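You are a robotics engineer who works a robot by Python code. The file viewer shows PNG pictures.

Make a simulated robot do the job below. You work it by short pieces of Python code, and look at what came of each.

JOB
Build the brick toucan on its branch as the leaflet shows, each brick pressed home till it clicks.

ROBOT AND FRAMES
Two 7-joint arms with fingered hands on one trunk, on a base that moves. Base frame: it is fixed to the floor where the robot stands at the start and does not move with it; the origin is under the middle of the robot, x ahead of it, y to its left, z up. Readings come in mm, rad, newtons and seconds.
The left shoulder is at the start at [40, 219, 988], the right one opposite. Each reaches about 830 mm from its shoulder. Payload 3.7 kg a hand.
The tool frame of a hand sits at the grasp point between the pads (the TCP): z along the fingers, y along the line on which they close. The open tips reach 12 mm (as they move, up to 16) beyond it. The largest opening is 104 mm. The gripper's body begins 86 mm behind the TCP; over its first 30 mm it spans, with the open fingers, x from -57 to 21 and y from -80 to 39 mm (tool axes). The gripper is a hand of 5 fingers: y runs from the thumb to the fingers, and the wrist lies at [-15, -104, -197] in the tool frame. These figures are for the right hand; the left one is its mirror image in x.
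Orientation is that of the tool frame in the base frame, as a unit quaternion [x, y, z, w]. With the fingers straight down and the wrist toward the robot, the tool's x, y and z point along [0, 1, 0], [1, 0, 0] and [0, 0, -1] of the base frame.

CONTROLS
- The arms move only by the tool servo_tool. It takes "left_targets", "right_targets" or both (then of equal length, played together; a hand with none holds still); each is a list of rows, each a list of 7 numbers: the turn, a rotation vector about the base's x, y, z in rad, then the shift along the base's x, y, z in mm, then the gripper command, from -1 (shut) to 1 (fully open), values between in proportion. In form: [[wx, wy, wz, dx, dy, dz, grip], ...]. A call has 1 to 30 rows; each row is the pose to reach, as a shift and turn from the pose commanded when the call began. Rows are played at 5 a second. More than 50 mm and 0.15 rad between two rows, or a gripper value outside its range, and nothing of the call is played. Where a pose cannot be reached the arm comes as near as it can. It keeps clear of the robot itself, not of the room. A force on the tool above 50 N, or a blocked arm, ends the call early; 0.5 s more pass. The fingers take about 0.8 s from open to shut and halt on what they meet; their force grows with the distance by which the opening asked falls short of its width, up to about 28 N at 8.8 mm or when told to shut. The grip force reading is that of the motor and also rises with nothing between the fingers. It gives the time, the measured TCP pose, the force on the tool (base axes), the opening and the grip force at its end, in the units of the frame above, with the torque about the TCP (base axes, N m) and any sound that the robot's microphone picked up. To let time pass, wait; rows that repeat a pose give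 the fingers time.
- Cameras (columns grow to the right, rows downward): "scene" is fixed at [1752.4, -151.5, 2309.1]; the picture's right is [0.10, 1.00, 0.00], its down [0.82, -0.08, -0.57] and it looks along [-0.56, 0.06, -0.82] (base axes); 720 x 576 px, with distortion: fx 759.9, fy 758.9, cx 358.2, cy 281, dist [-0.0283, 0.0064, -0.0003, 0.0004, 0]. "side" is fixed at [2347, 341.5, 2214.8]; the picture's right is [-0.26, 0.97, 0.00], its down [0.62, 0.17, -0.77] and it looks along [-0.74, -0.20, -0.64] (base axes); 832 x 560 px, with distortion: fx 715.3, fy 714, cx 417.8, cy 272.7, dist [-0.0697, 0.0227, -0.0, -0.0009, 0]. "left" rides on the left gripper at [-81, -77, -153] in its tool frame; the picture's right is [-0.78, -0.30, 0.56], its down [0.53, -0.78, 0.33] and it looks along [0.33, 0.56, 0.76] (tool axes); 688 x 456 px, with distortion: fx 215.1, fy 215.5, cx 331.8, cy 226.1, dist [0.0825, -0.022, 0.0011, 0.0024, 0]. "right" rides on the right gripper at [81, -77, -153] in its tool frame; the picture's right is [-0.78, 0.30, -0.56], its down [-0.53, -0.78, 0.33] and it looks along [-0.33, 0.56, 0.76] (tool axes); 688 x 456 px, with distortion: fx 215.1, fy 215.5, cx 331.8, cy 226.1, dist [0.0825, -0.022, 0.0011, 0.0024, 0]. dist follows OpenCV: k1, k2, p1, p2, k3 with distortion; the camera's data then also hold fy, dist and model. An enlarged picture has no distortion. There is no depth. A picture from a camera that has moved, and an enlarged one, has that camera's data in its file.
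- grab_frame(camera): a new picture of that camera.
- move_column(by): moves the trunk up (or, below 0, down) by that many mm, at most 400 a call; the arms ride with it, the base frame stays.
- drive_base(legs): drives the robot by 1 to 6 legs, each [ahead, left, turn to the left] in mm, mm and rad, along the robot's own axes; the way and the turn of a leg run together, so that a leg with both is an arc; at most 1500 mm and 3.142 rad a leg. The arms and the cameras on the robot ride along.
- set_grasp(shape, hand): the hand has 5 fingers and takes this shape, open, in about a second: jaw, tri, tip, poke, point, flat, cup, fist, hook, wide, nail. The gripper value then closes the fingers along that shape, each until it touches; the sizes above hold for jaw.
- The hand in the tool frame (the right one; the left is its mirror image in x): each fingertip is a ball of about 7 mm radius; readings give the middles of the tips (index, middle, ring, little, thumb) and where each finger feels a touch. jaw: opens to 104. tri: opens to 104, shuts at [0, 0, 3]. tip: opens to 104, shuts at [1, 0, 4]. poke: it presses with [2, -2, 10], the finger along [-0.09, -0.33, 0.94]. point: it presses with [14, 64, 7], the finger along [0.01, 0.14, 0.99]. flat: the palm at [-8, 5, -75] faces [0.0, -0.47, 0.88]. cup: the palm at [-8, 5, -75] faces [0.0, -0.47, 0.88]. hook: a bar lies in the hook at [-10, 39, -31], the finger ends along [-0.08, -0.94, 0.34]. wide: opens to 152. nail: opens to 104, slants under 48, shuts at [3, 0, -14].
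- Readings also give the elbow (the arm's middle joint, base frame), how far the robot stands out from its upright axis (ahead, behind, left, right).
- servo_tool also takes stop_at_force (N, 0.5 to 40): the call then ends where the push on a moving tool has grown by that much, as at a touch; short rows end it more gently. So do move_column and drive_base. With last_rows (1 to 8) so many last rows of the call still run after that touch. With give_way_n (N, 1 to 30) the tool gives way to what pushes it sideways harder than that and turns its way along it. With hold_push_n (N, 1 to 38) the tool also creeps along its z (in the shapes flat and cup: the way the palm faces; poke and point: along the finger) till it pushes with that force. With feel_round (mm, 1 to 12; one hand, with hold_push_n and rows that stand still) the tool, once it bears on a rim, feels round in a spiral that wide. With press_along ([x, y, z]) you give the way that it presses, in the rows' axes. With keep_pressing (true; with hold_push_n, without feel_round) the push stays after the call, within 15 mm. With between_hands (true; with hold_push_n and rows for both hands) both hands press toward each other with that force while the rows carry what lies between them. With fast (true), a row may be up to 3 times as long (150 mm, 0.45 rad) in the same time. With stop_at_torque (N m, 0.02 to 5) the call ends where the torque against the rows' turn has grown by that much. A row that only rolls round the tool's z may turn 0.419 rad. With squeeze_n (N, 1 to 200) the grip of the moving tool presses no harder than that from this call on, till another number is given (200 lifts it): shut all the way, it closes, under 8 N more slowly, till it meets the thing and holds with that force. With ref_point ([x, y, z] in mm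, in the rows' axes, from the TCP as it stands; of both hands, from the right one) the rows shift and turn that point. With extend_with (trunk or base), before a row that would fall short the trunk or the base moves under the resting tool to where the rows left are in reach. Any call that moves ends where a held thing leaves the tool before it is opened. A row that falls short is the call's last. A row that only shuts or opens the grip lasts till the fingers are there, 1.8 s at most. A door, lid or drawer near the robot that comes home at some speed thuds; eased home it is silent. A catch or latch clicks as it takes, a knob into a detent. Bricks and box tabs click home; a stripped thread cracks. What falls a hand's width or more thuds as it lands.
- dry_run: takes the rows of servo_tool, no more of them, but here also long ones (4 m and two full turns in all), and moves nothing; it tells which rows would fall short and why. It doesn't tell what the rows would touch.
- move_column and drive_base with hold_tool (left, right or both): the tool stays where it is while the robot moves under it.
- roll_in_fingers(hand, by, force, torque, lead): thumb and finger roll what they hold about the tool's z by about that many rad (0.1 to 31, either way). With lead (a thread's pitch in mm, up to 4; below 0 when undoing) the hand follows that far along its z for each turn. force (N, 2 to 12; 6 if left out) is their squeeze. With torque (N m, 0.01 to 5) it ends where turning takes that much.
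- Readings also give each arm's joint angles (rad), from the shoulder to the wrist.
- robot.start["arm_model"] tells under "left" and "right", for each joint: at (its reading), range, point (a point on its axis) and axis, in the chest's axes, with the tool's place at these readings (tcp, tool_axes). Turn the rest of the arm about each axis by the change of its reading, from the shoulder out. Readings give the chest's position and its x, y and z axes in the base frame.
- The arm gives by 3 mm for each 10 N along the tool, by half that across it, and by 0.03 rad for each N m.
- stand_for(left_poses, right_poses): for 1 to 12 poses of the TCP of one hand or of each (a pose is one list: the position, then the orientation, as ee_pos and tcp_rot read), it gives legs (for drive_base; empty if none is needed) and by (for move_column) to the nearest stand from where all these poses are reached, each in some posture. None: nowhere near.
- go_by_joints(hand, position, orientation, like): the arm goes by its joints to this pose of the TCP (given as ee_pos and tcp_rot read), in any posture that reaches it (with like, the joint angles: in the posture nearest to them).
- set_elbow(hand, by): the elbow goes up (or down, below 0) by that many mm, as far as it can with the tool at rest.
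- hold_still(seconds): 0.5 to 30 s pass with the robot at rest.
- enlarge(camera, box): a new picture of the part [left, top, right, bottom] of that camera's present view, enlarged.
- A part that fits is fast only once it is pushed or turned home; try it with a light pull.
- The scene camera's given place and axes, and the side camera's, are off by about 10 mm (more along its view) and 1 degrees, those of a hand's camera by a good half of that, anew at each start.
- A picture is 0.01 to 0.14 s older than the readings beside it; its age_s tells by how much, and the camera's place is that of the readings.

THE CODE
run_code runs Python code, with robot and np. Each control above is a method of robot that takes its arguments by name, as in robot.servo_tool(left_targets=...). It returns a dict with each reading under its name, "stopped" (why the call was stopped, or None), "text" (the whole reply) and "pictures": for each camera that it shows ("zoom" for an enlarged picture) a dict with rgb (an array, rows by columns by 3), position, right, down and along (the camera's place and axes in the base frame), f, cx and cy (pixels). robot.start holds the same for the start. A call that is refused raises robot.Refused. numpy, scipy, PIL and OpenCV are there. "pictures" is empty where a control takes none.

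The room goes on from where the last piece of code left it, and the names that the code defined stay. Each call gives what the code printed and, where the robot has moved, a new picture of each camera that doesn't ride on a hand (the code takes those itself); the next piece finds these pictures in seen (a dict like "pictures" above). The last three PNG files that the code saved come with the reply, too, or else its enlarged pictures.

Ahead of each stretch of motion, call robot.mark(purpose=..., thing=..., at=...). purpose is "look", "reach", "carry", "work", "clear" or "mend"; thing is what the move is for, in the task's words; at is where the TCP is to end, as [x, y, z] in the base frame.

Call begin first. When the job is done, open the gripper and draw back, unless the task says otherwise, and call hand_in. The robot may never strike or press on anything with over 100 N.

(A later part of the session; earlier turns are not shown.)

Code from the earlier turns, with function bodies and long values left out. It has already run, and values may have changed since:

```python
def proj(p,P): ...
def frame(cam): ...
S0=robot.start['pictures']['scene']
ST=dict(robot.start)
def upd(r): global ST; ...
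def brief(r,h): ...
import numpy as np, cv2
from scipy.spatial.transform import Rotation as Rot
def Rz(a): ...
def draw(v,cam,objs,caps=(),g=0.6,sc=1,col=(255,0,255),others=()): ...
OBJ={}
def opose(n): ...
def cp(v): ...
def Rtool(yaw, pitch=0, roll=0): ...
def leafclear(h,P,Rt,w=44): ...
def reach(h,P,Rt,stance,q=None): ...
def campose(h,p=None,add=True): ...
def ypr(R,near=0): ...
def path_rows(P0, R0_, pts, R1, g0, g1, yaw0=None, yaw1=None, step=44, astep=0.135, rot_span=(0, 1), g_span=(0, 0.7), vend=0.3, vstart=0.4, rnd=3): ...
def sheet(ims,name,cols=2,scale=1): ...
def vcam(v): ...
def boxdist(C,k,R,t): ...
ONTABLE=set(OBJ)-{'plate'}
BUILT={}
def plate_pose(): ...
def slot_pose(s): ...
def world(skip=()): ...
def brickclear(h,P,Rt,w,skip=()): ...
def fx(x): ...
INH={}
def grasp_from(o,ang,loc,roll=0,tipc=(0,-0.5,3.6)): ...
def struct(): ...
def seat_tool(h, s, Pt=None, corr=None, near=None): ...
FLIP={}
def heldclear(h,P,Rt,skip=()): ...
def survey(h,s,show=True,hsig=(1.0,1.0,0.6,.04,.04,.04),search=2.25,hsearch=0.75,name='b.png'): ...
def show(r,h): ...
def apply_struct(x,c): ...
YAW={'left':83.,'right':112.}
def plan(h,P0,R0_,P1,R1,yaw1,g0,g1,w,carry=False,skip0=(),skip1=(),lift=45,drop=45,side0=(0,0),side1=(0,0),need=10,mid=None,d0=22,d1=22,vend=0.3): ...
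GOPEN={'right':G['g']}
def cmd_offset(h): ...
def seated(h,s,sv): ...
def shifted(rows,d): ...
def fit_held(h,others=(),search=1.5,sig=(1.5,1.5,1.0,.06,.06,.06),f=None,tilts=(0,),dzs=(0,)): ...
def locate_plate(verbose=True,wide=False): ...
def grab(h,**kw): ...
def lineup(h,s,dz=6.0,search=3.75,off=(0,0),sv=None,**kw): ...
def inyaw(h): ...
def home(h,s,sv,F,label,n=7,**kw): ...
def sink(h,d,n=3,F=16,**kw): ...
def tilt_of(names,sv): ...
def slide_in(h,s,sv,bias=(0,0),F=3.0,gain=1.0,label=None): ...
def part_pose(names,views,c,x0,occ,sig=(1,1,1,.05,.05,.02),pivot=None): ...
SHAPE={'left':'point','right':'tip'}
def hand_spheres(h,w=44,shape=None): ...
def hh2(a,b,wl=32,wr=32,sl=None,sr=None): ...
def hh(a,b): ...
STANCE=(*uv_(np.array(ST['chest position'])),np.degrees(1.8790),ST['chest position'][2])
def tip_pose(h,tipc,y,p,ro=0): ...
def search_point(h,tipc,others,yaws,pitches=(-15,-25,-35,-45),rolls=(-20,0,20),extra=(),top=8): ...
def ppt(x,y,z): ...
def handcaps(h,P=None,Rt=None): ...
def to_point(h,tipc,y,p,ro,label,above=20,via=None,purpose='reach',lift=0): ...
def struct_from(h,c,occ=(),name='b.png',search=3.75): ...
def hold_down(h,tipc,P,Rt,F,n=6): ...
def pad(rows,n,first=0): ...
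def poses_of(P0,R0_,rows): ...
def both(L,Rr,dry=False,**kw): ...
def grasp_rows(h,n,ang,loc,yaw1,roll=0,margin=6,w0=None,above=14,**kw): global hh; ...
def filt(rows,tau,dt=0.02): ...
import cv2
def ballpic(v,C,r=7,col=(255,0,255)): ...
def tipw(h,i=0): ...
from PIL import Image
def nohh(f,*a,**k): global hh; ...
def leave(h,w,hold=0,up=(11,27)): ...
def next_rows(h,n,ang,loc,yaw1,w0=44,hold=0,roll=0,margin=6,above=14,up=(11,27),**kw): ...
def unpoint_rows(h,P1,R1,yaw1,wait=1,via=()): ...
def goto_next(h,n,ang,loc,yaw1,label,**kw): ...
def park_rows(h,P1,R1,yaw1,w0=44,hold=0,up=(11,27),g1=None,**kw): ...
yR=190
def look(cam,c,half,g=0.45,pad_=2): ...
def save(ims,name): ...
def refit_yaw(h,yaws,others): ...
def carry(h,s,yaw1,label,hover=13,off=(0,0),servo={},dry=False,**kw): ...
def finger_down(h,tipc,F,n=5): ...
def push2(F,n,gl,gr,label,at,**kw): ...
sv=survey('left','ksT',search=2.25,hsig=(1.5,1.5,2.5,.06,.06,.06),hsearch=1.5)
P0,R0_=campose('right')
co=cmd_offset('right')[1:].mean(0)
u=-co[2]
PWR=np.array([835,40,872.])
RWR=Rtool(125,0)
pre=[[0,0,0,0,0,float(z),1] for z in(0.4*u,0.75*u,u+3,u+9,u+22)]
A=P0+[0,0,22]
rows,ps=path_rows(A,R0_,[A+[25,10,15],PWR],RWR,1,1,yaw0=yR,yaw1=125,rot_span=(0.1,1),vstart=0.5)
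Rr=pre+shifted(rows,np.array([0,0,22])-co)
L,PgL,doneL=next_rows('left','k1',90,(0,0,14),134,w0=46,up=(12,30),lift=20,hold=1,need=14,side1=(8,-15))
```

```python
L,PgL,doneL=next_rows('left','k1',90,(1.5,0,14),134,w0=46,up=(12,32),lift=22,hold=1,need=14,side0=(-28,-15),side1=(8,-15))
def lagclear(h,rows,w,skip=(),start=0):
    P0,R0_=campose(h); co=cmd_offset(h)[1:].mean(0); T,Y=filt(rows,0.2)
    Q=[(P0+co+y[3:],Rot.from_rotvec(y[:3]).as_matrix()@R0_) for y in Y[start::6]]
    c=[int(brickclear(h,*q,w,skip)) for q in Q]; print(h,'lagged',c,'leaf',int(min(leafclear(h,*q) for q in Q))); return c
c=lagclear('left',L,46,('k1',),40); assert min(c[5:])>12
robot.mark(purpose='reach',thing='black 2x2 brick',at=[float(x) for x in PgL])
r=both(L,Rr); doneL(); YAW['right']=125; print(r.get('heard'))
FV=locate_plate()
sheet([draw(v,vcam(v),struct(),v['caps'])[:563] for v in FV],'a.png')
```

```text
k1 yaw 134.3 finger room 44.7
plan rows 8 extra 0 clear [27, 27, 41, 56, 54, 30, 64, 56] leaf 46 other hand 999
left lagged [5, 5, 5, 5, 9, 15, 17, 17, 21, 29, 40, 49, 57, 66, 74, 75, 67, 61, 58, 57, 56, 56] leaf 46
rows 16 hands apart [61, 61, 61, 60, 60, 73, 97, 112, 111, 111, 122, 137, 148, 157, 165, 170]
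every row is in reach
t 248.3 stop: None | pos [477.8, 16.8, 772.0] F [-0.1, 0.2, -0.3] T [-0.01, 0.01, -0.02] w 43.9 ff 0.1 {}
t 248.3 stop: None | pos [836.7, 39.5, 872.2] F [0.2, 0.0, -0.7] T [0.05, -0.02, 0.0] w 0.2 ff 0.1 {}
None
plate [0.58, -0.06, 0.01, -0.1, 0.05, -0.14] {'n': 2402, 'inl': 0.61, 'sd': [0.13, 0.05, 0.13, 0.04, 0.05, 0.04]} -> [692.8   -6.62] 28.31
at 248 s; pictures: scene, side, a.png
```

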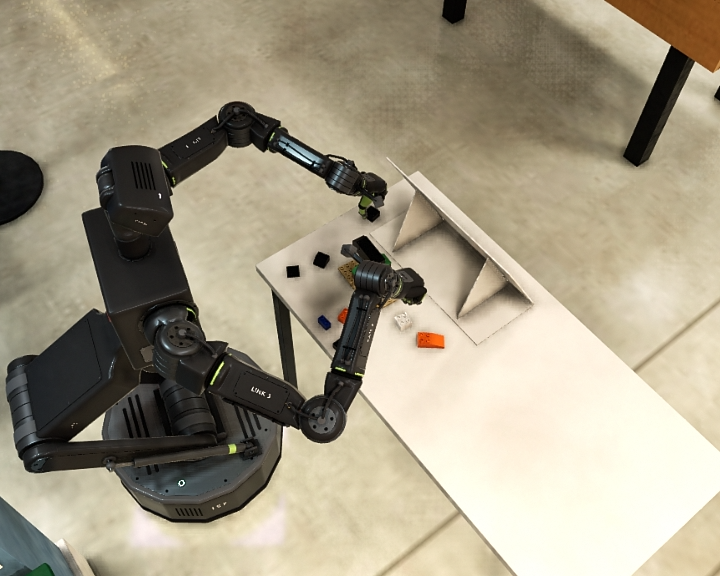

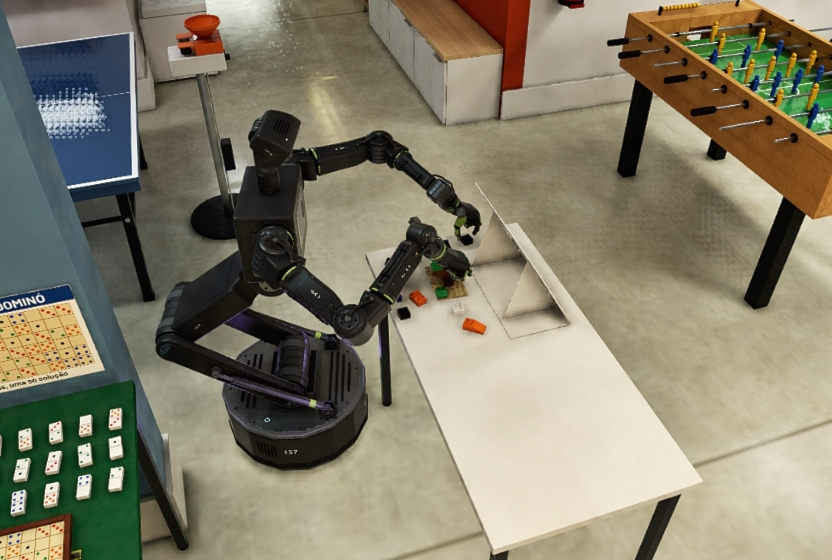

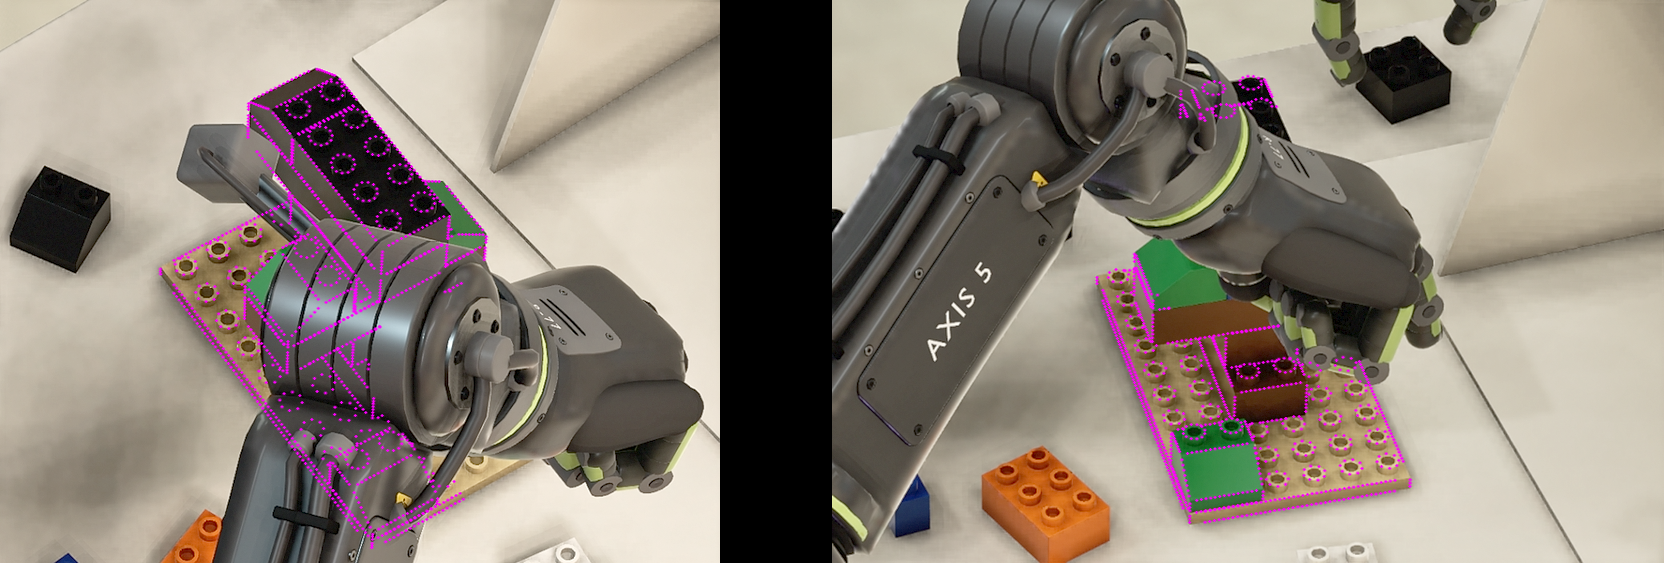

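```python
v,o=grab('left',squeeze=16); print(inyaw('left'))
v,o=fit_held('left',sig=(1.5,1.5,0.7,.03,.03,.06),others=world(),search=1.5); print(inyaw('left'))
sheet([draw(v,vcam(v),[o],v['caps'],g=0.45)],'a.png',cols=1)
```

```text
k1 on table [-2.18, -0.43, -0.3, -0.02, 0.0, -0.1] {'n': 167, 'inl': 0.69, 'sd': [0.18, 0.05, 0.26, 0.11, 0.11, 0.21]}
to go (tool axes) [ 0.26 -0.19 14.04]
t 250.6 stop: None | pos [479.5, 15.8, 757.6] F [-0.2, 0.3, -0.1] T [0.02, -0.02, -0.01] w 28.4 ff 15.6 {}
grasp error (tool axes) [-1.2  -2.03  0.47] [0.5, 20.3, 2.9] [-0.4, -21.1, 2.2] [[0.5, 16.3, 2.9], None, None, None, [0.6, -15.1, 2.0]]
held 0 0 [2.03, -1.14, -0.11, -0.43, -0.27, 0.35] {'n': 106, 'inl': 0.79, 'sd': [0.28, 0.06, 0.4, 0.43, 0.43, 0.25]} in tool [ 2.14 -0.84 17.24]
-0.14
held 0 0 [0.04, -0.0, 0.06, -0.1, -0.07, 0.04] {'n': 103, 'inl': 0.79, 'sd': [0.34, 0.06, 0.5, 0.46, 0.45, 0.27]} in tool [ 2.12 -0.9  17.18]
-0.18
at 251 s; pictures: scene, side, a.png
```

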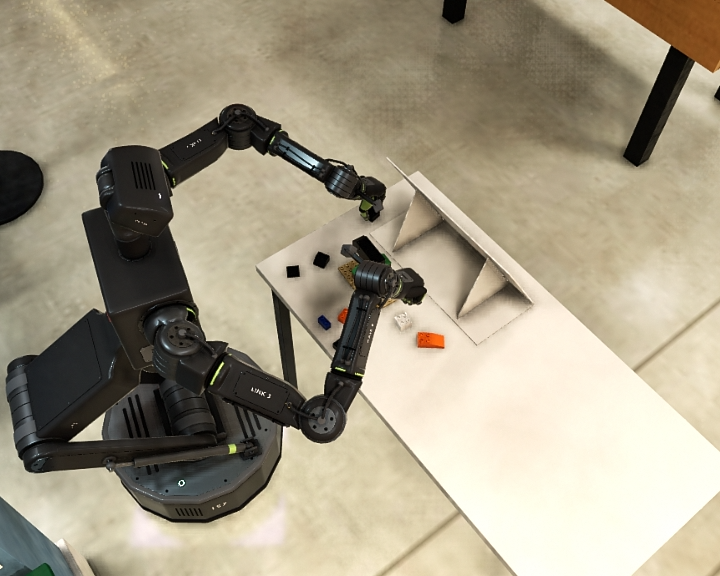

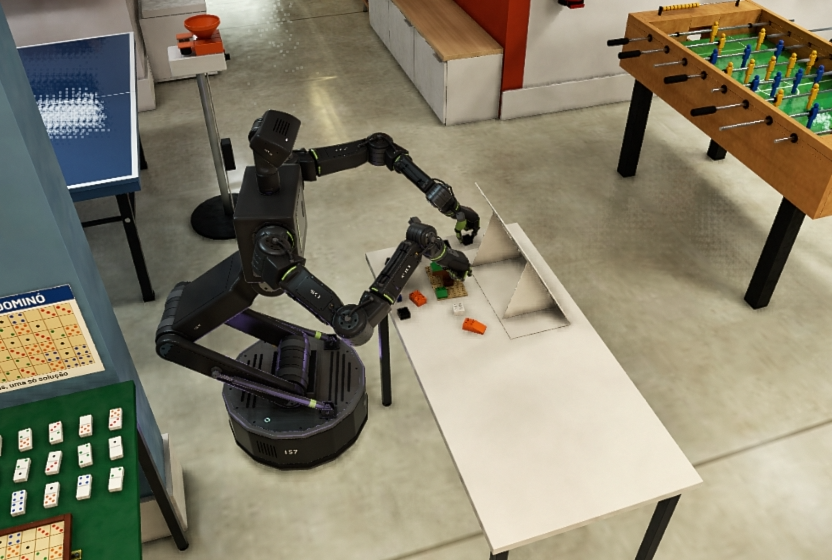

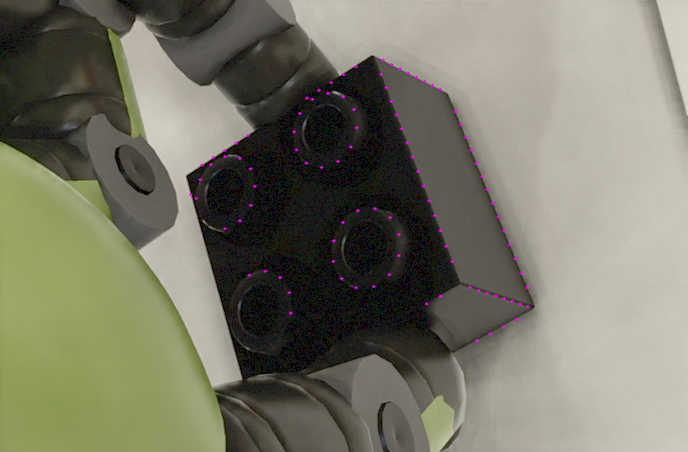

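```python
def carry_rows(h,s,yaw1,hover=13,off=(0,0),**kw):
    P0,R0_=campose(h); best=None
    k=INH[h][0]; syms=[0] if k[0]=='s' else ([0,90,180,270] if k[1]==k[2] else [0,180])
    for fl in syms:
        FLIP[s]=fl; Ps,Rs=seat_tool(h,s); e=abs(ypr(Rs,yaw1)[0]-yaw1)
        if best is None or e<best[0]: best=(e,fl)
    FLIP[s]=best[1]; assert best[0]<25,best
    Ps,Rs=seat_tool(h,s); Ph=Ps+plate_pose()[1]@np.array([off[0],off[1],hover]); w=ST[h+'_width']+6
    print('seat tool',Ps,ypr(Rs,yaw1),'finger room at seat',round(brickclear(h,Ps,Rs,w),1))
    rows,ps=nohh(plan,h,P0,R0_,Ph,Rs,yaw1,-1,-1,w,carry=True,**kw); co=cmd_offset(h).mean(0)
    T,Y=filt(rows,0.2); Q=[(P0+y[3:],Rot.from_rotvec(y[:3]).as_matrix()@R0_) for y in Y[::6]]
    print('lagged',[int(min(brickclear(h,*q,w),heldclear(h,*q))) for q in Q],'leaf',int(min(leafclear(h,*q) for q in Q)))
    def done(): YAW[h]=ypr(Rs,yaw1)[0]
    return shifted(rows,-co*(1 if np.linalg.norm(co)>2 else 0.5)),Ps,done
SHAPE['right']='tip'; GOPEN['right']=1
L,Ps,doneL=carry_rows('left','kA',119,hover=13,off=(1.5,0),lift=45,side0=(5,-10),mid=[np.array([560,-60,915.])],drop=34,need=16)
Rr,PgR,doneR=grasp_rows('right','w22',0,(0,1.5,14),113,lift=0,d0=1,side1=(10,5))
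P0,R0_=campose('right'); print('open hand room now',brickclear('right',P0,R0_,104),leafclear('right',P0,R0_,104))
both(L,Rr,dry=True)
```

```text
seat tool [680.17 -12.63 884.93] [118.13  -0.64  -0.31] finger room at seat 4.7
plan rows 10 extra 0 clear [59, 83, 82, 77, 55, 36, 36, 36, 21, 9] leaf 48 other hand 999
lagged [43, 46, 51, 59, 71, 82, 81, 79, 74, 62, 46, 33, 27, 30, 31, 28, 22, 16, 13, 11, 9, 9] leaf 49
w22 yaw 112.6 finger room 35.9
plan rows 4 extra 0 clear [74, 41, 43, 43] leaf 102 other hand 999
open hand room now 96.64196132494877 124.64828049574879
rows 10 hands apart [176, 128, 102, 103, 106, 107, 79, 50, 34, 31]
every row is in reach
at 251 s; pictures: scene, side
```

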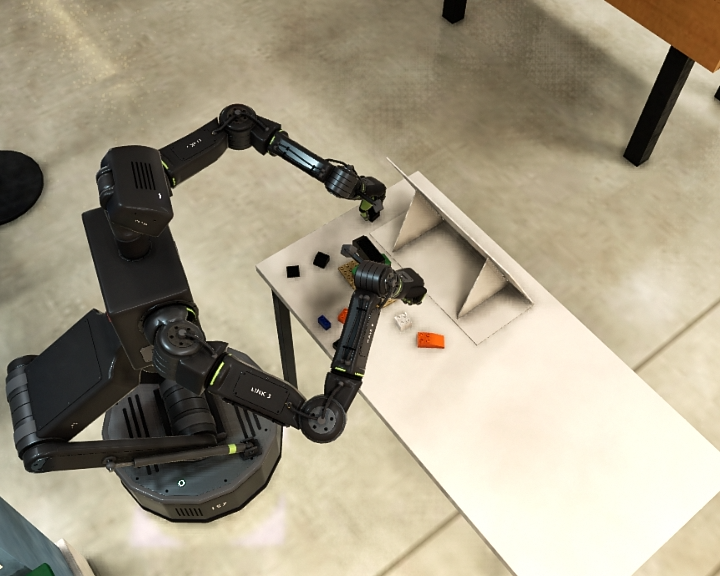

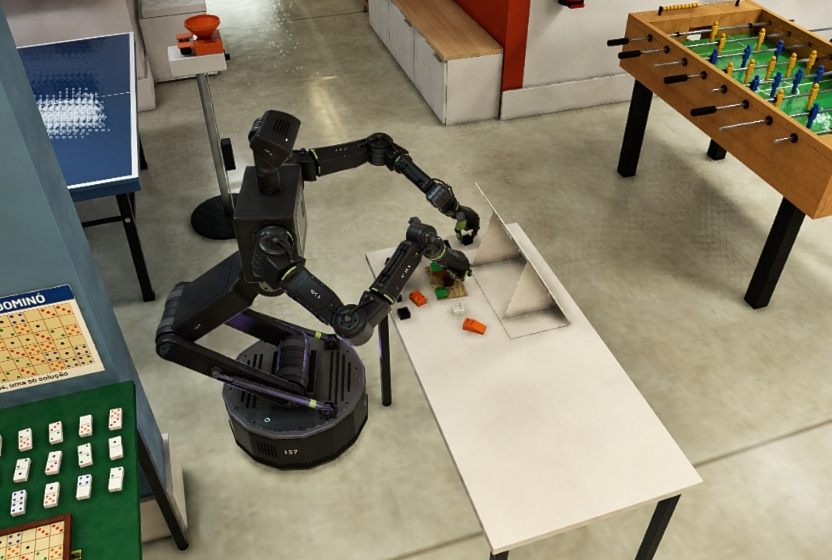

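```python
Pw,Rw=grasp_from(opose('w22'),0,(0,1.5,14),0); Psl,Rsl=seat_tool('left','kA')
for dzr in(0,14):
    for dzl in(-3,0,13): print(dzr,dzl,round(hh((Psl+[0,0,dzl],Rsl),(Pw+[0,0,dzr],Rw))))
C1,r1=hand_spheres('left',32);C2,r2=hand_spheres('right',32); A=C1@Rsl.T+Psl;B=C2@Rw.T+Pw; D=np.linalg.norm(A[:,None]-B[None],axis=2)-r1[:,None]-r2[None]; i,j=np.unravel_index(D.argmin(),D.shape); print(C1[i],r1[i],C2[j],r2[j])
```

```text
0 -3 31
0 0 33
0 13 37
14 -3 26
14 0 27
14 13 32
[ -0. -45. -75.] 20.0 [  88.  -88. -166.] 24.0
at 251 s; pictures: none, as the robot has not moved
```

```python
Rr,PgR,doneR=grasp_rows('right','w22',0,(0,1.5,14),113,lift=0,d0=1,side1=(10,5))
# take the short descent a little slower, so that the fingers have narrowed by its end
A=np.vstack([np.r_[np.zeros(6),1],np.array(Rr)]); t=np.linspace(0,len(Rr),7)[1:]; Rr=[[float(np.interp(a,np.arange(len(A)),A[:,i])) for i in range(7)] for a in t]
robot.mark(purpose='carry',thing='black 2x2 brick',at=[float(x) for x in Ps])
r=upd(robot.set_grasp(shape='tip',hand='right'))
r=upd(robot.servo_tool(left_targets=L,right_targets=pad(Rr,len(L)))); brief(r,'left'); brief(r,'right'); doneL(); doneR()
sv=survey('left','kA',search=4.5,hsearch=0.75)
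```

```text
w22 yaw 112.6 finger room 35.9
plan rows 4 extra 0 clear [74, 41, 43, 43] leaf 102 other hand 999
t 254.0 stop: None | pos [682.2, -11.2, 899.1] F [-0.4, 0.1, -1.0] T [0.0, 0.04, 0.0] w 27.9 ff 15.5 {}
t 254.0 stop: None | pos [818.1, 59.6, 771.4] F [0.0, 0.1, -0.5] T [-0.01, 0.03, 0.02] w 43.2 ff 0.1 {}
held 0 0 [0.03, 0.06, -0.08, 0.24, 0.08, 0.1] {'n': 122, 'inl': 0.78, 'sd': [0.28, 0.11, 0.41, 0.38, 0.42, 0.23]} in tool [ 2.05 -0.81 17.26]
struct [-1.82, -1.06, 0.21, -0.3, 0.23, 0.12] {'n': 2049, 'inl': 0.7, 'sd': [0.06, 0.04, 0.12, 0.02, 0.03, 0.03]} 
 brick off seat (plate XYZ) [ 4.3   0.53 14.2 ] turn [ 0.35 -0.32 -0.15]
at 254 s; pictures: scene, side, b.png
```

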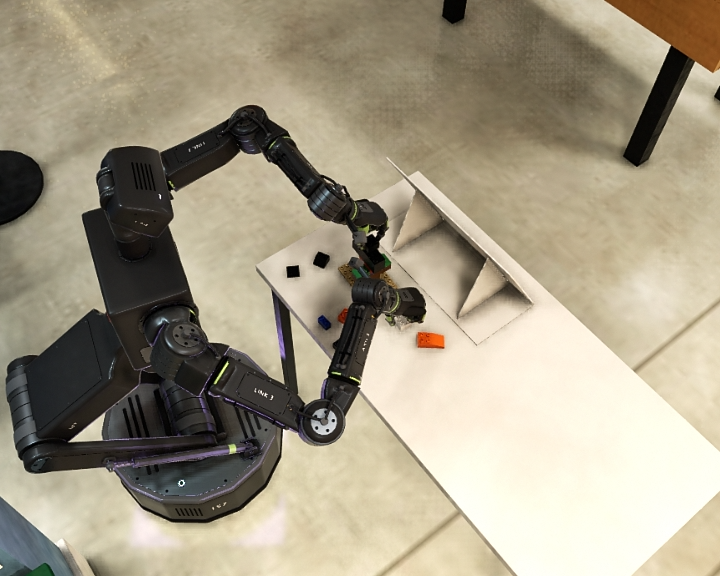

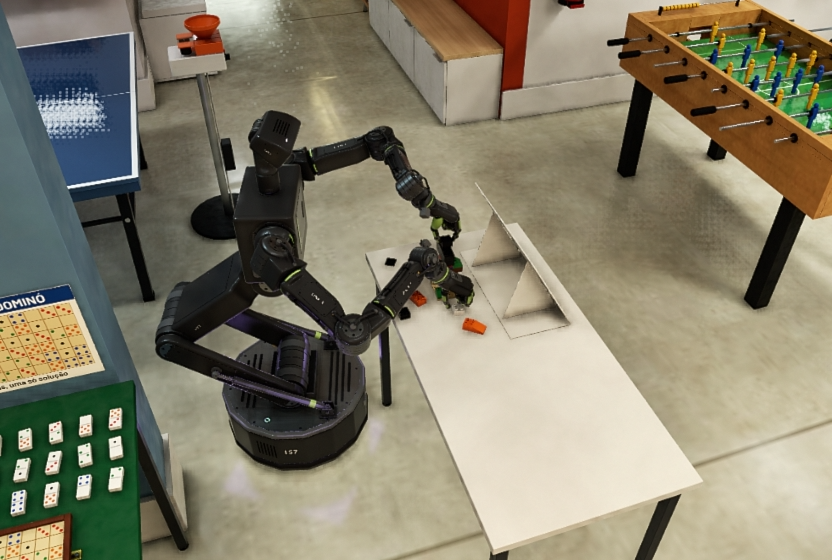

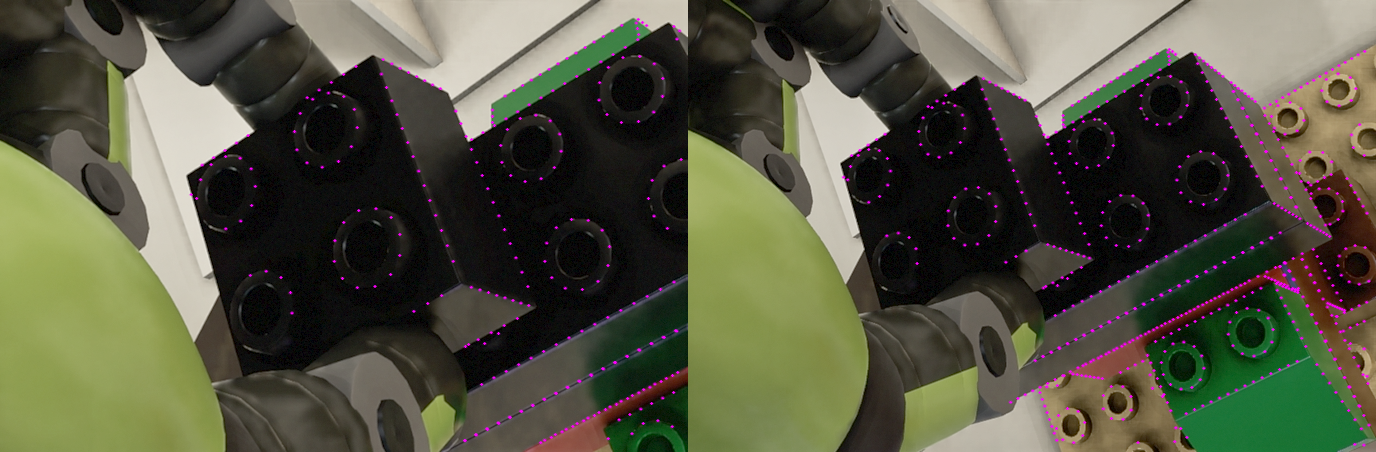

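```python
robot.mark(purpose='reach',thing='white 2x2 brick',at=[float(x) for x in PgR])
v,o=grab('right',squeeze=17); print(inyaw('right'))
sheet([draw(v,vcam(v),[o],v['caps'],g=1.0)],'a.png',cols=1)
sv=survey('left','kA',search=4.5,hsearch=0.75)
robot.mark(purpose='carry',thing='black 2x2 brick',at=[float(a) for a in sv['Ps']])
sv=lineup('left','kA',dz=6.0,sv=sv)
```

```text
w22 on table [1.04, 0.96, -0.04, 0.01, 0.03, 0.14] {'n': 191, 'inl': 0.69, 'sd': [0.09, 0.18, 0.27, 0.11, 0.11, 0.15]}
to go (tool axes) [ 1.88  0.82 13.53]
t 256.2 stop: None | pos [814.2, 60.6, 756.8] F [0.2, 0.1, -1.1] T [0.0, 0.01, 0.0] w 27.9 ff 16.6 {}
grasp error (tool axes) [ 2.47  1.46 -0.08] [-0.2, 19.7, 3.0] [1.1, -19.9, 2.1] [[-0.1, 16.0, 2.8], None, None, None, [1.0, -14.8, 2.6]]
held 0 0 [-1.9, 1.0, 0.26, 0.24, 0.26, -0.6] {'n': 155, 'inl': 0.8, 'sd': [0.1, 0.23, 0.31, 0.3, 0.24, 0.21]} in tool [-2.52 -0.3  17.44]
0.28
held 0 0 [-0.18, -0.17, 0.01, -0.04, 0.23, -0.88] {'n': 109, 'inl': 0.7, 'sd': [0.31, 0.12, 0.44, 0.42, 0.45, 0.24]} in tool [ 2.35 -0.82 17.25]
struct [-1.24, -0.47, -0.77, -0.21, 0.17, 0.09] {'n': 2045, 'inl': 0.68, 'sd': [0.06, 0.04, 0.12, 0.02, 0.03, 0.03]} 
 brick off seat (plate XYZ) [ 4.   -0.29 13.93] turn [ 0.4  -0.15 -1.02]
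t 257.0 stop: None | pos [678.7, -13.6, 892.1] F [-0.5, 0.3, 0.5] T [0.02, 0.02, 0.01] w 27.6 ff 15.4 {}
held 0 0 [-0.02, 0.02, -0.07, 0.03, 0.05, 0.12] {'n': 112, 'inl': 0.75, 'sd': [0.3, 0.11, 0.42, 0.4, 0.45, 0.24]} in tool [ 2.36 -0.78 17.31]
struct [0.21, -0.33, 0.03, -0.2, 0.29, 0.19] {'n': 1990, 'inl': 0.68, 'sd': [0.06, 0.04, 0.12, 0.02, 0.03, 0.03]} 
 brick off seat (plate XYZ) [-0.11  0.23  5.74] turn [-0.03  0.2   0.1 ]
at 257 s; pictures: scene, side, a.png, b.png
```

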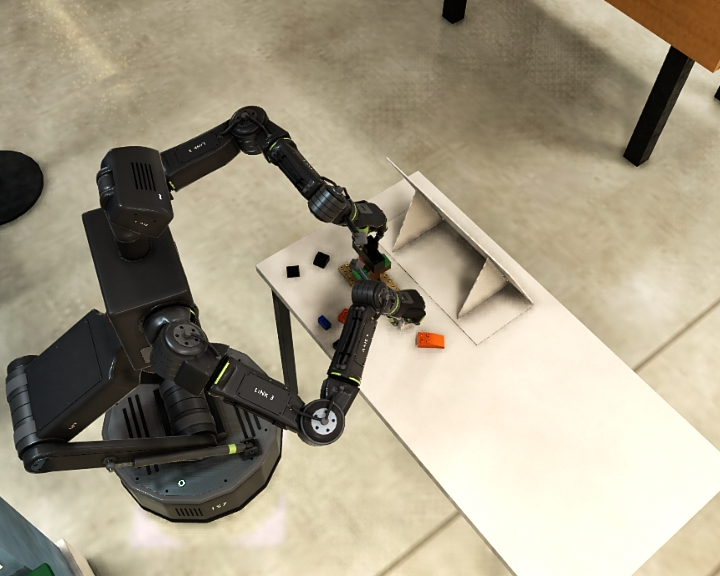

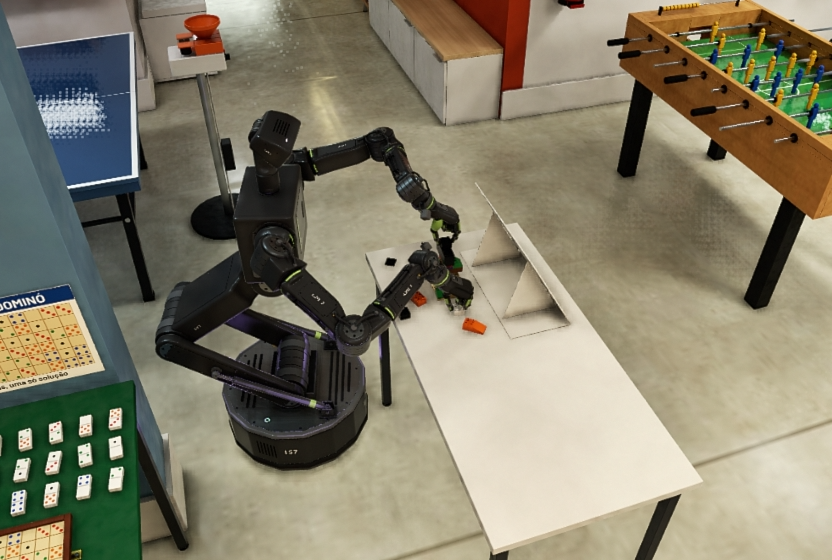

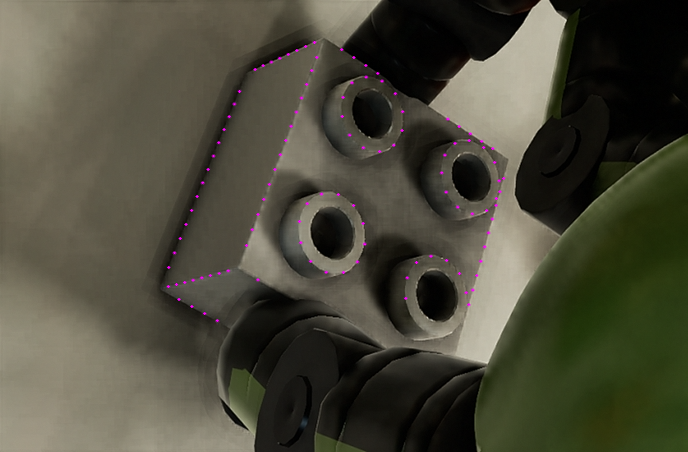

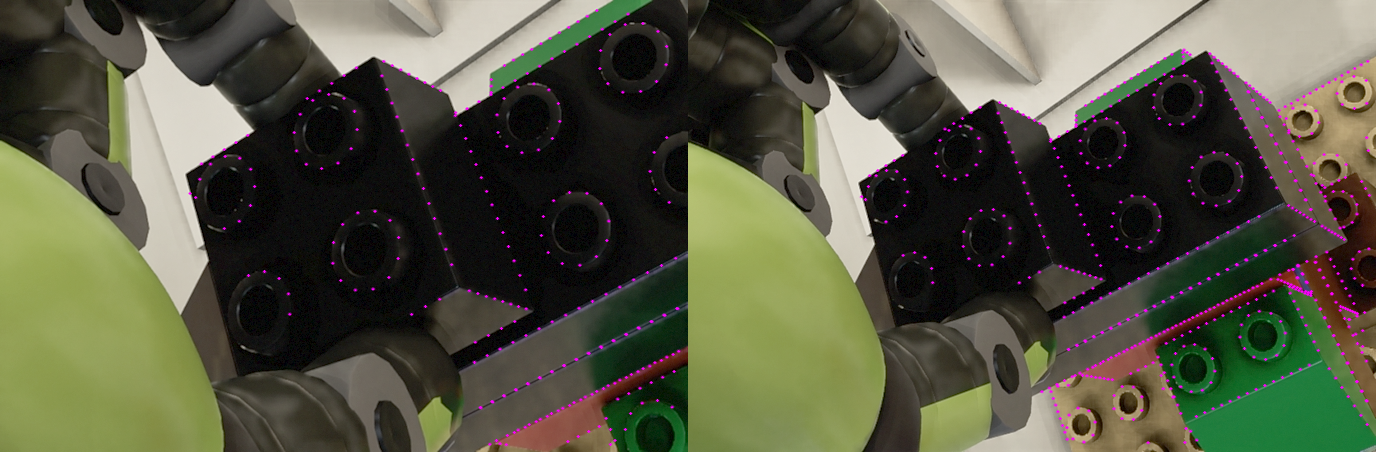

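```python
apply_struct(sv['x'],sv['c'])
sv=slide_in('left','kA',sv,F=3.5,gain=0.8,label='black 2x2 brick')
```

```text
t 258.0 stop: None | pos [680.2, -14.2, 887.5] F [0.4, -1.3, 3.4] T [0.0, 0.03, -0.03] w 27.6 ff 15.6 {}
[] None [0.5, 20.3, 2.9] [0.1, -21.4, 3.3]
held 0 0 [-0.19, 0.01, 0.19, -0.12, 0.33, -0.36] {'n': 104, 'inl': 0.72, 'sd': [0.4, 0.14, 0.58, 0.44, 0.49, 0.28]} in tool [ 2.61 -0.65 17.11]
struct [0.0, 1.4, -1.04, -0.24, 0.27, -0.21] {'n': 2000, 'inl': 0.68, 'sd': [0.06, 0.04, 0.11, 0.02, 0.03, 0.03]} 
 brick off seat (plate XYZ) [-0.07  0.02  3.15] turn [ 0.15  0.55 -0.22]
at 258 s; pictures: scene, side, b.png
```

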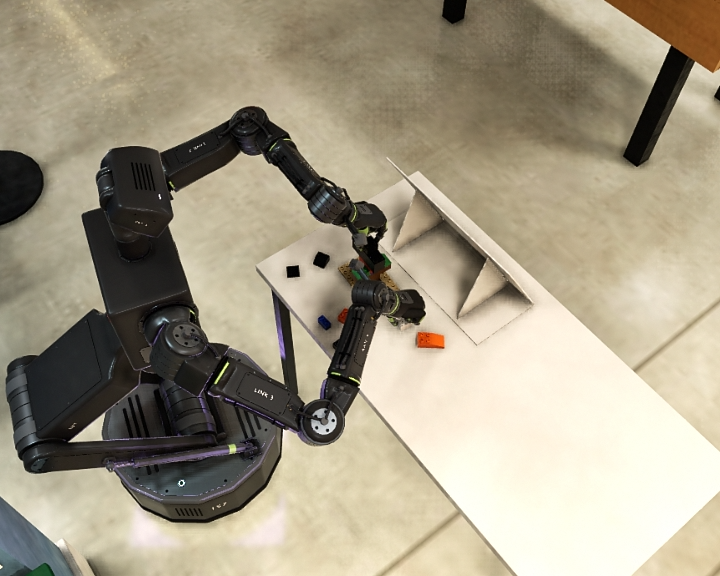

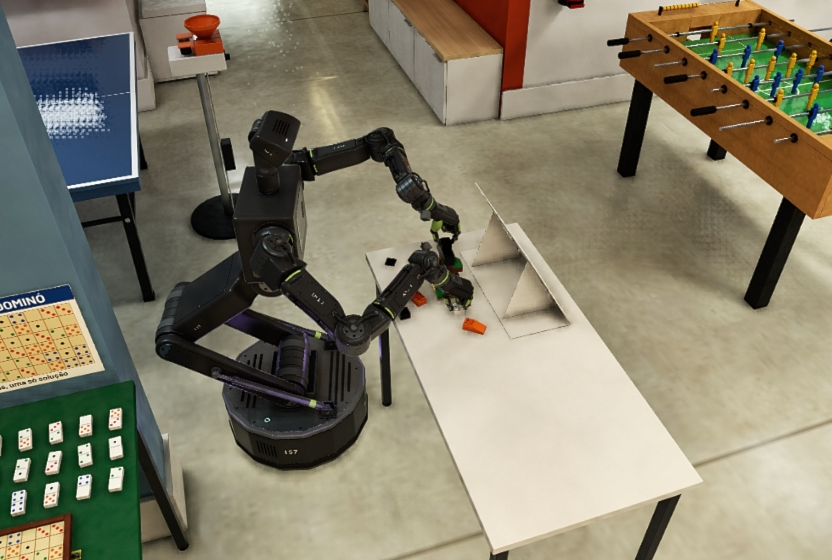

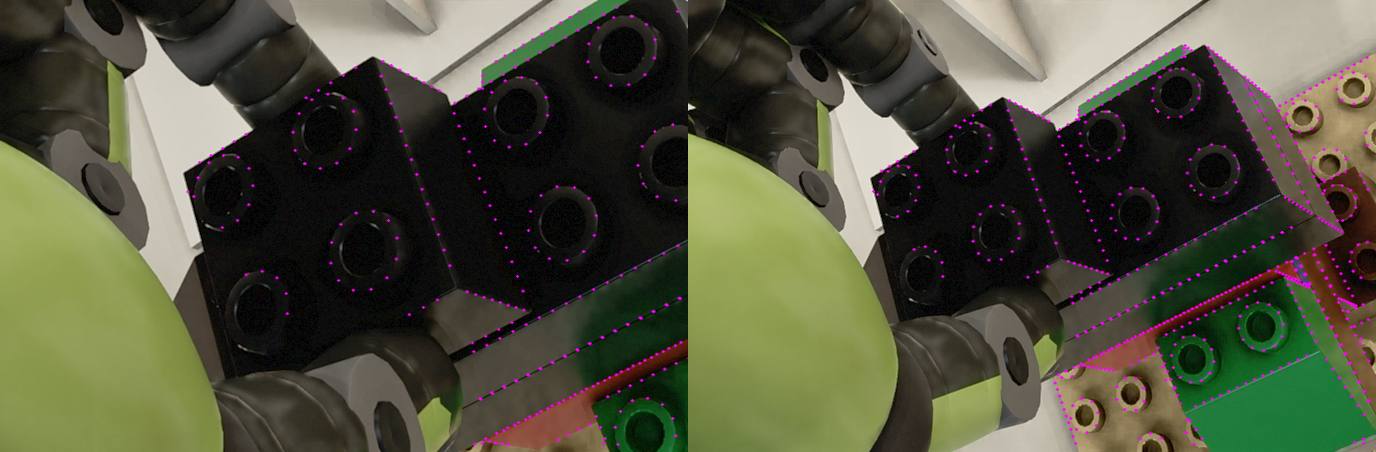

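```python
apply_struct(sv['x'],sv['c'])
def pl(F): return (plate_pose()[1].T@np.array(F)).round(1)
def press(h,s,sv,F,label,dX=0,dY=0,n=8,**kw):
    assert np.hypot(*sv['off'][:2])<1.0 and abs(sv['ang'][2])<2.5 and sv['off'][2]<4.0,'not entered'
    d=plate_pose()[1]@np.array([dX,dY,0.]); robot.mark(purpose='work',thing=label+': press home',at=[float(x) for x in sv['Ps']])
    rows=[[0,0,0,float(d[0]*min(1,(i+1)/3)),float(d[1]*min(1,(i+1)/3)),0,-1] for i in range(n)]
    r=upd(robot.servo_tool(**{h+'_targets':rows},hold_push_n=F,press_along=[0,0,-1],**kw)); show(r,h); print('force on tool, plate axes',pl(r[h+'_force']),pl(r.get(h+'_mean force',[0,0,0])))
    sv=survey(h,s,search=1.5,hsig=(1.5,1.5,2.5,.06,.06,.06),hsearch=1.5); sv['heard']=r.get('heard'); print('HEARD',sv['heard']); return sv
sv=press('left','kA',sv,16,'black 2x2 brick',dX=0.3,dY=-0.4,squeeze_n=19)
```

```text
t 259.7 stop: None | pos [679.7, -13.1, 883.5] F [-1.1, -1.3, 16.8] T [-0.01, 0.02, 0.04] w 27.7 ff 18.5 {'heard': 'click'}
['heard: click'] [-0.67, -0.29, 14.2] [0.5, 20.3, 2.9] [1.3, -20.2, 1.7]
force on tool, plate axes [-1.6 -0.6 16.8] [-0.7  0.1 14.2]
held 0 0 [-0.29, -0.03, 1.3, -0.18, 0.02, -0.08] {'n': 105, 'inl': 0.65, 'sd': [0.48, 0.17, 0.68, 0.46, 0.5, 0.28]} in tool [ 2.9  -0.55 15.81]
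struct [0.54, -0.01, -0.08, -0.13, 0.16, -0.04] {'n': 1951, 'inl': 0.71, 'sd': [0.05, 0.04, 0.11, 0.02, 0.03, 0.03]} 
 brick off seat (plate XYZ) [-0.06 -0.11 -0.01] turn [ 0.39  0.48 -0.17]
HEARD click
at 260 s; pictures: scene, side, b.png
```

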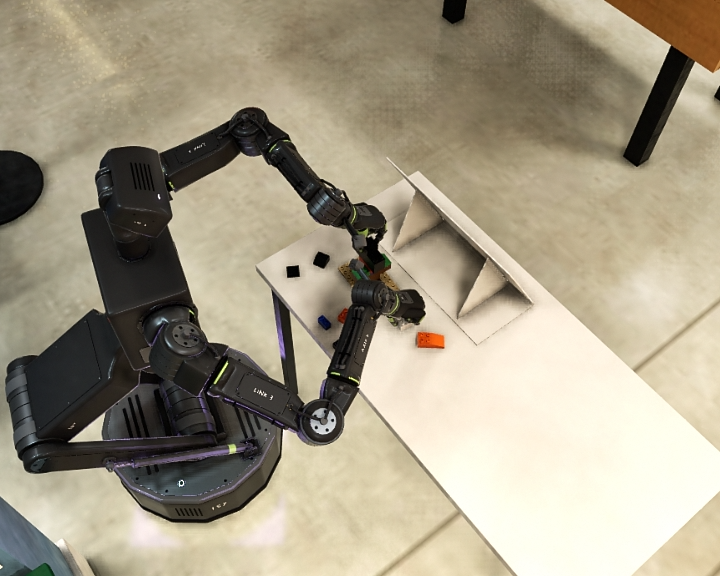

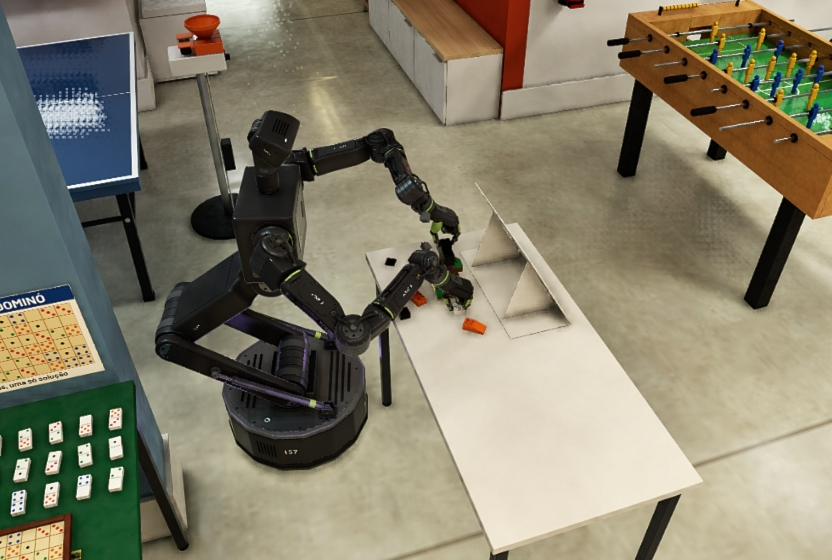

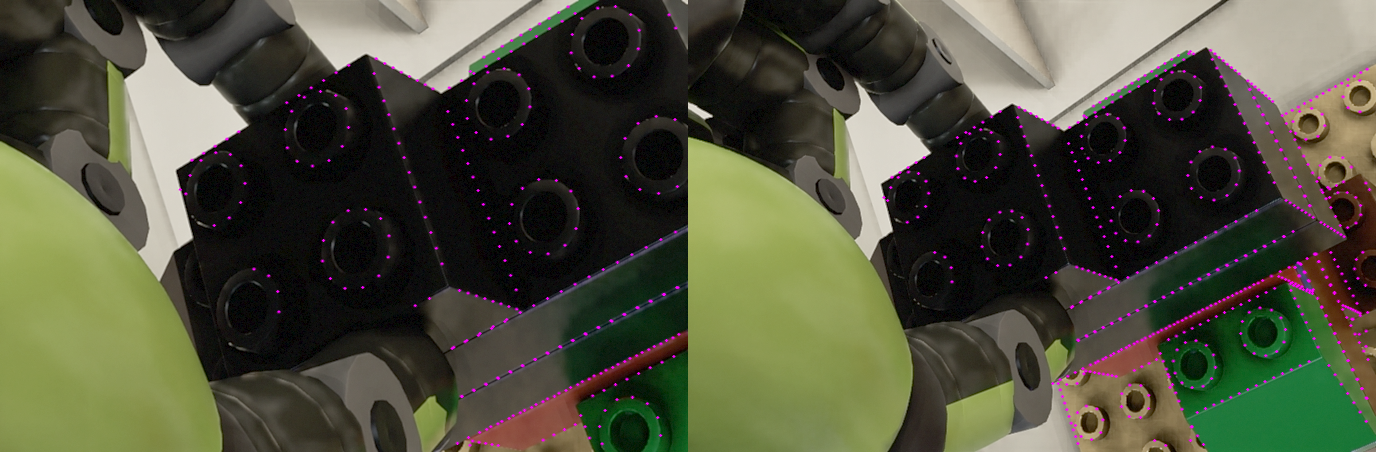

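```python
seated('left','kA',sv); FV=locate_plate()
def withparts(parts,f,*a,**k):
    keep=dict(BUILT); kt=set(ONTABLE); BUILT.update(parts); ONTABLE.difference_update(parts)
    try: return f(*a,**k)
    finally: BUILT.clear(); BUILT.update(keep); ONTABLE.clear(); ONTABLE.update(kt)
later={'w22':'w22','k2':'kB','o23':'o23'}
for ro in(0,-15,15,-30,30):
    P,R=grasp_from(opose('ks1'),-90,(-2.5,0,12.5),ro); print('right at ks1, roll',ro,round(withparts(later,brickclear,'right',P,R,44,('ks1',))),round(reach('right',P,R,STANCE)[2].min(),2))
P,R=grasp_from(opose('ks1'),90,(-2.5,0,12.5),0); print('left at ks1',ypr(R,58),round(brickclear('left',P,R,44,('ks1',))),reach('left',P,R,STANCE)[2].min().round(2))
for X,Y,yl in((-45,-138,28),(-45,-138,10),(-40,-145,15),(-30,-135,0)):
    t=ppt(X,Y,0); o=(OBJ['ks1']['kind'],Rz(np.radians(yl-90)),t)
    Pl_,Rl_=grasp_from(o,90,(-2.5,0,12.5),0); Pr_,Rr_=grasp_from(o,-90,(-2.5,0,12.5),0)
    print(X,Y,yl,t,'left',round(brickclear('left',Pl_,Rl_,44,('ks1',))),reach('left',Pl_,Rl_,STANCE)[2].min().round(2),'right',round(withparts(later,brickclear,'right',Pr_,Rr_,44,('ks1',))),reach('right',Pr_,Rr_,STANCE)[2].min().round(2))
im=np.ascontiguousarray(np.asarray(frame('scene')['rgb'])); p=cp(dict(cam='scene',p=S0,grp=0))
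for u in proj(p,[ppt(-45+a,-138+b,0) for a in(-16,16) for b in(-16,16)]): cv2.circle(im,(int(u[0]),int(u[1])),1,(255,0,255),-1)
Image.fromarray(im[200:400,230:480]).resize((750,600)).save('c.png')
```

```text
plate [1.9, 1.29, -0.12, -0.11, 0.15, 0.03] {'n': 2251, 'inl': 0.57, 'sd': [0.13, 0.05, 0.16, 0.03, 0.05, 0.05]} -> [692.24  -6.48] 28.37
right at ks1, roll 0 -8 0.5
right at ks1, roll -15 2 0.67
right at ks1, roll 15 1 0.3
right at ks1, roll -30 11 0.79
right at ks1, roll 30 11 0.02
left at ks1 [58.44  0.    0.  ] 10 0.49
-45 -138 28 [ 718.21 -149.29  739.73] left 30 0.59 right 29 0.64
-45 -138 10 [ 718.21 -149.29  739.73] left 31 0.73 right 30 0.51
-40 -145 15 [ 725.94 -153.08  739.73] left 24 0.68 right 24 0.52
-30 -135 0 [ 729.99 -139.53  739.73] left 18 0.74 right 18 0.45
at 260 s; pictures: c.png
```

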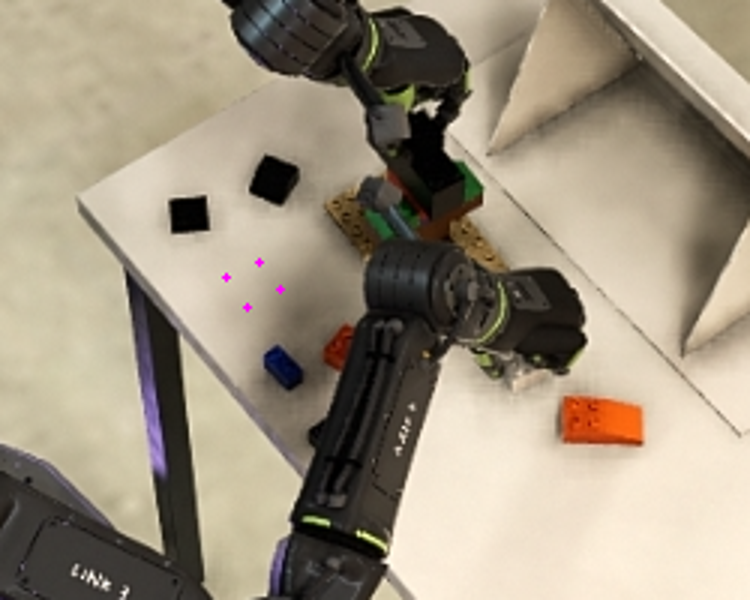

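```python
def nearest(h,P,R,w,skip=(),lim=30):
    C,r_=hand_spheres(h,w); Cw=C@R.T+P; out=[]
    for nm,o in [(n,opose(n)) for n in ONTABLE if n not in skip]+[('plate',plate_pose())]+[(s,(OBJ[n]['kind'],*slot_pose(s))) for n,s in BUILT.items() if n not in skip]:
        d=boxdist(Cw,*o)-r_
        if d.min()<lim: out.append((nm,round(float(d.min())),C[d.argmin()].tolist()))
    print(out)
P,R=grasp_from(opose('ks1'),90,(-2.5,0,12.5),0); nearest('left',P,R,44,('ks1',)); nearest('left',P+[0,0,40],R,44,('ks1',))
L,PgL,doneL=next_rows('left','ks1',90,(-2.5,0,12.5),58,w0=46,up=(12,30),lift=18,need=9,mid=[ppt(-135,-85,175)],side1=(-8,-12),drop=50,d1=40)
c=lagclear('left',L,46,('ks1',),40)
v,o=fit_held('right',sig=(1.5,1.5,0.7,.03,.03,.06),others=world(),search=0.75)
Rr,Ps,doneR=carry_rows('right','w22',119,hover=14,off=(6,0),lift=120,drop=30,need=12,side1=(12,7))
both(L,pad(Rr,len(Rr)+9,9),dry=True)
```

```text
[('plate', 10, [-1.0, 29.0, 3.0])]
[]
ks1 yaw 58.4 finger room 10.5
plan rows 11 extra 0 clear [26, 27, 36, 41, 47, 55, 54, 47, 36, 30, 16] leaf 95 other hand 999
left lagged [6, 6, 8, 13, 18, 20, 22, 27, 32, 38, 39, 41, 45, 48, 50, 47, 46, 42, 40, 38, 32, 24, 20, 18, 17] leaf 96
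held 0 0 [0.34, -0.1, 0.09, 0.39, -0.16, 0.1] {'n': 157, 'inl': 0.8, 'sd': [0.12, 0.26, 0.34, 0.3, 0.24, 0.2]} in tool [-2.87 -0.45 17.34]
seat tool [703.53   0.29 885.07] [118.55   0.53   0.08] finger room at seat 4.9
plan rows 8 extra 0 clear [30, 47, 80, 63, 35, 30, 12, 6] leaf 98 other hand 999
lagged [29, 29, 29, 30, 37, 53, 68, 75, 60, 43, 29, 22, 20, 17, 13, 10, 8, 7, 7] leaf 97
rows 17 hands apart [32, 33, 34, 37, 43, 53, 70, 92, 101, 107, 118, 127, 137, 145, 133, 118, 108]
every row is in reach
at 260 s; pictures: scene, side, 1297_zoom.png
```

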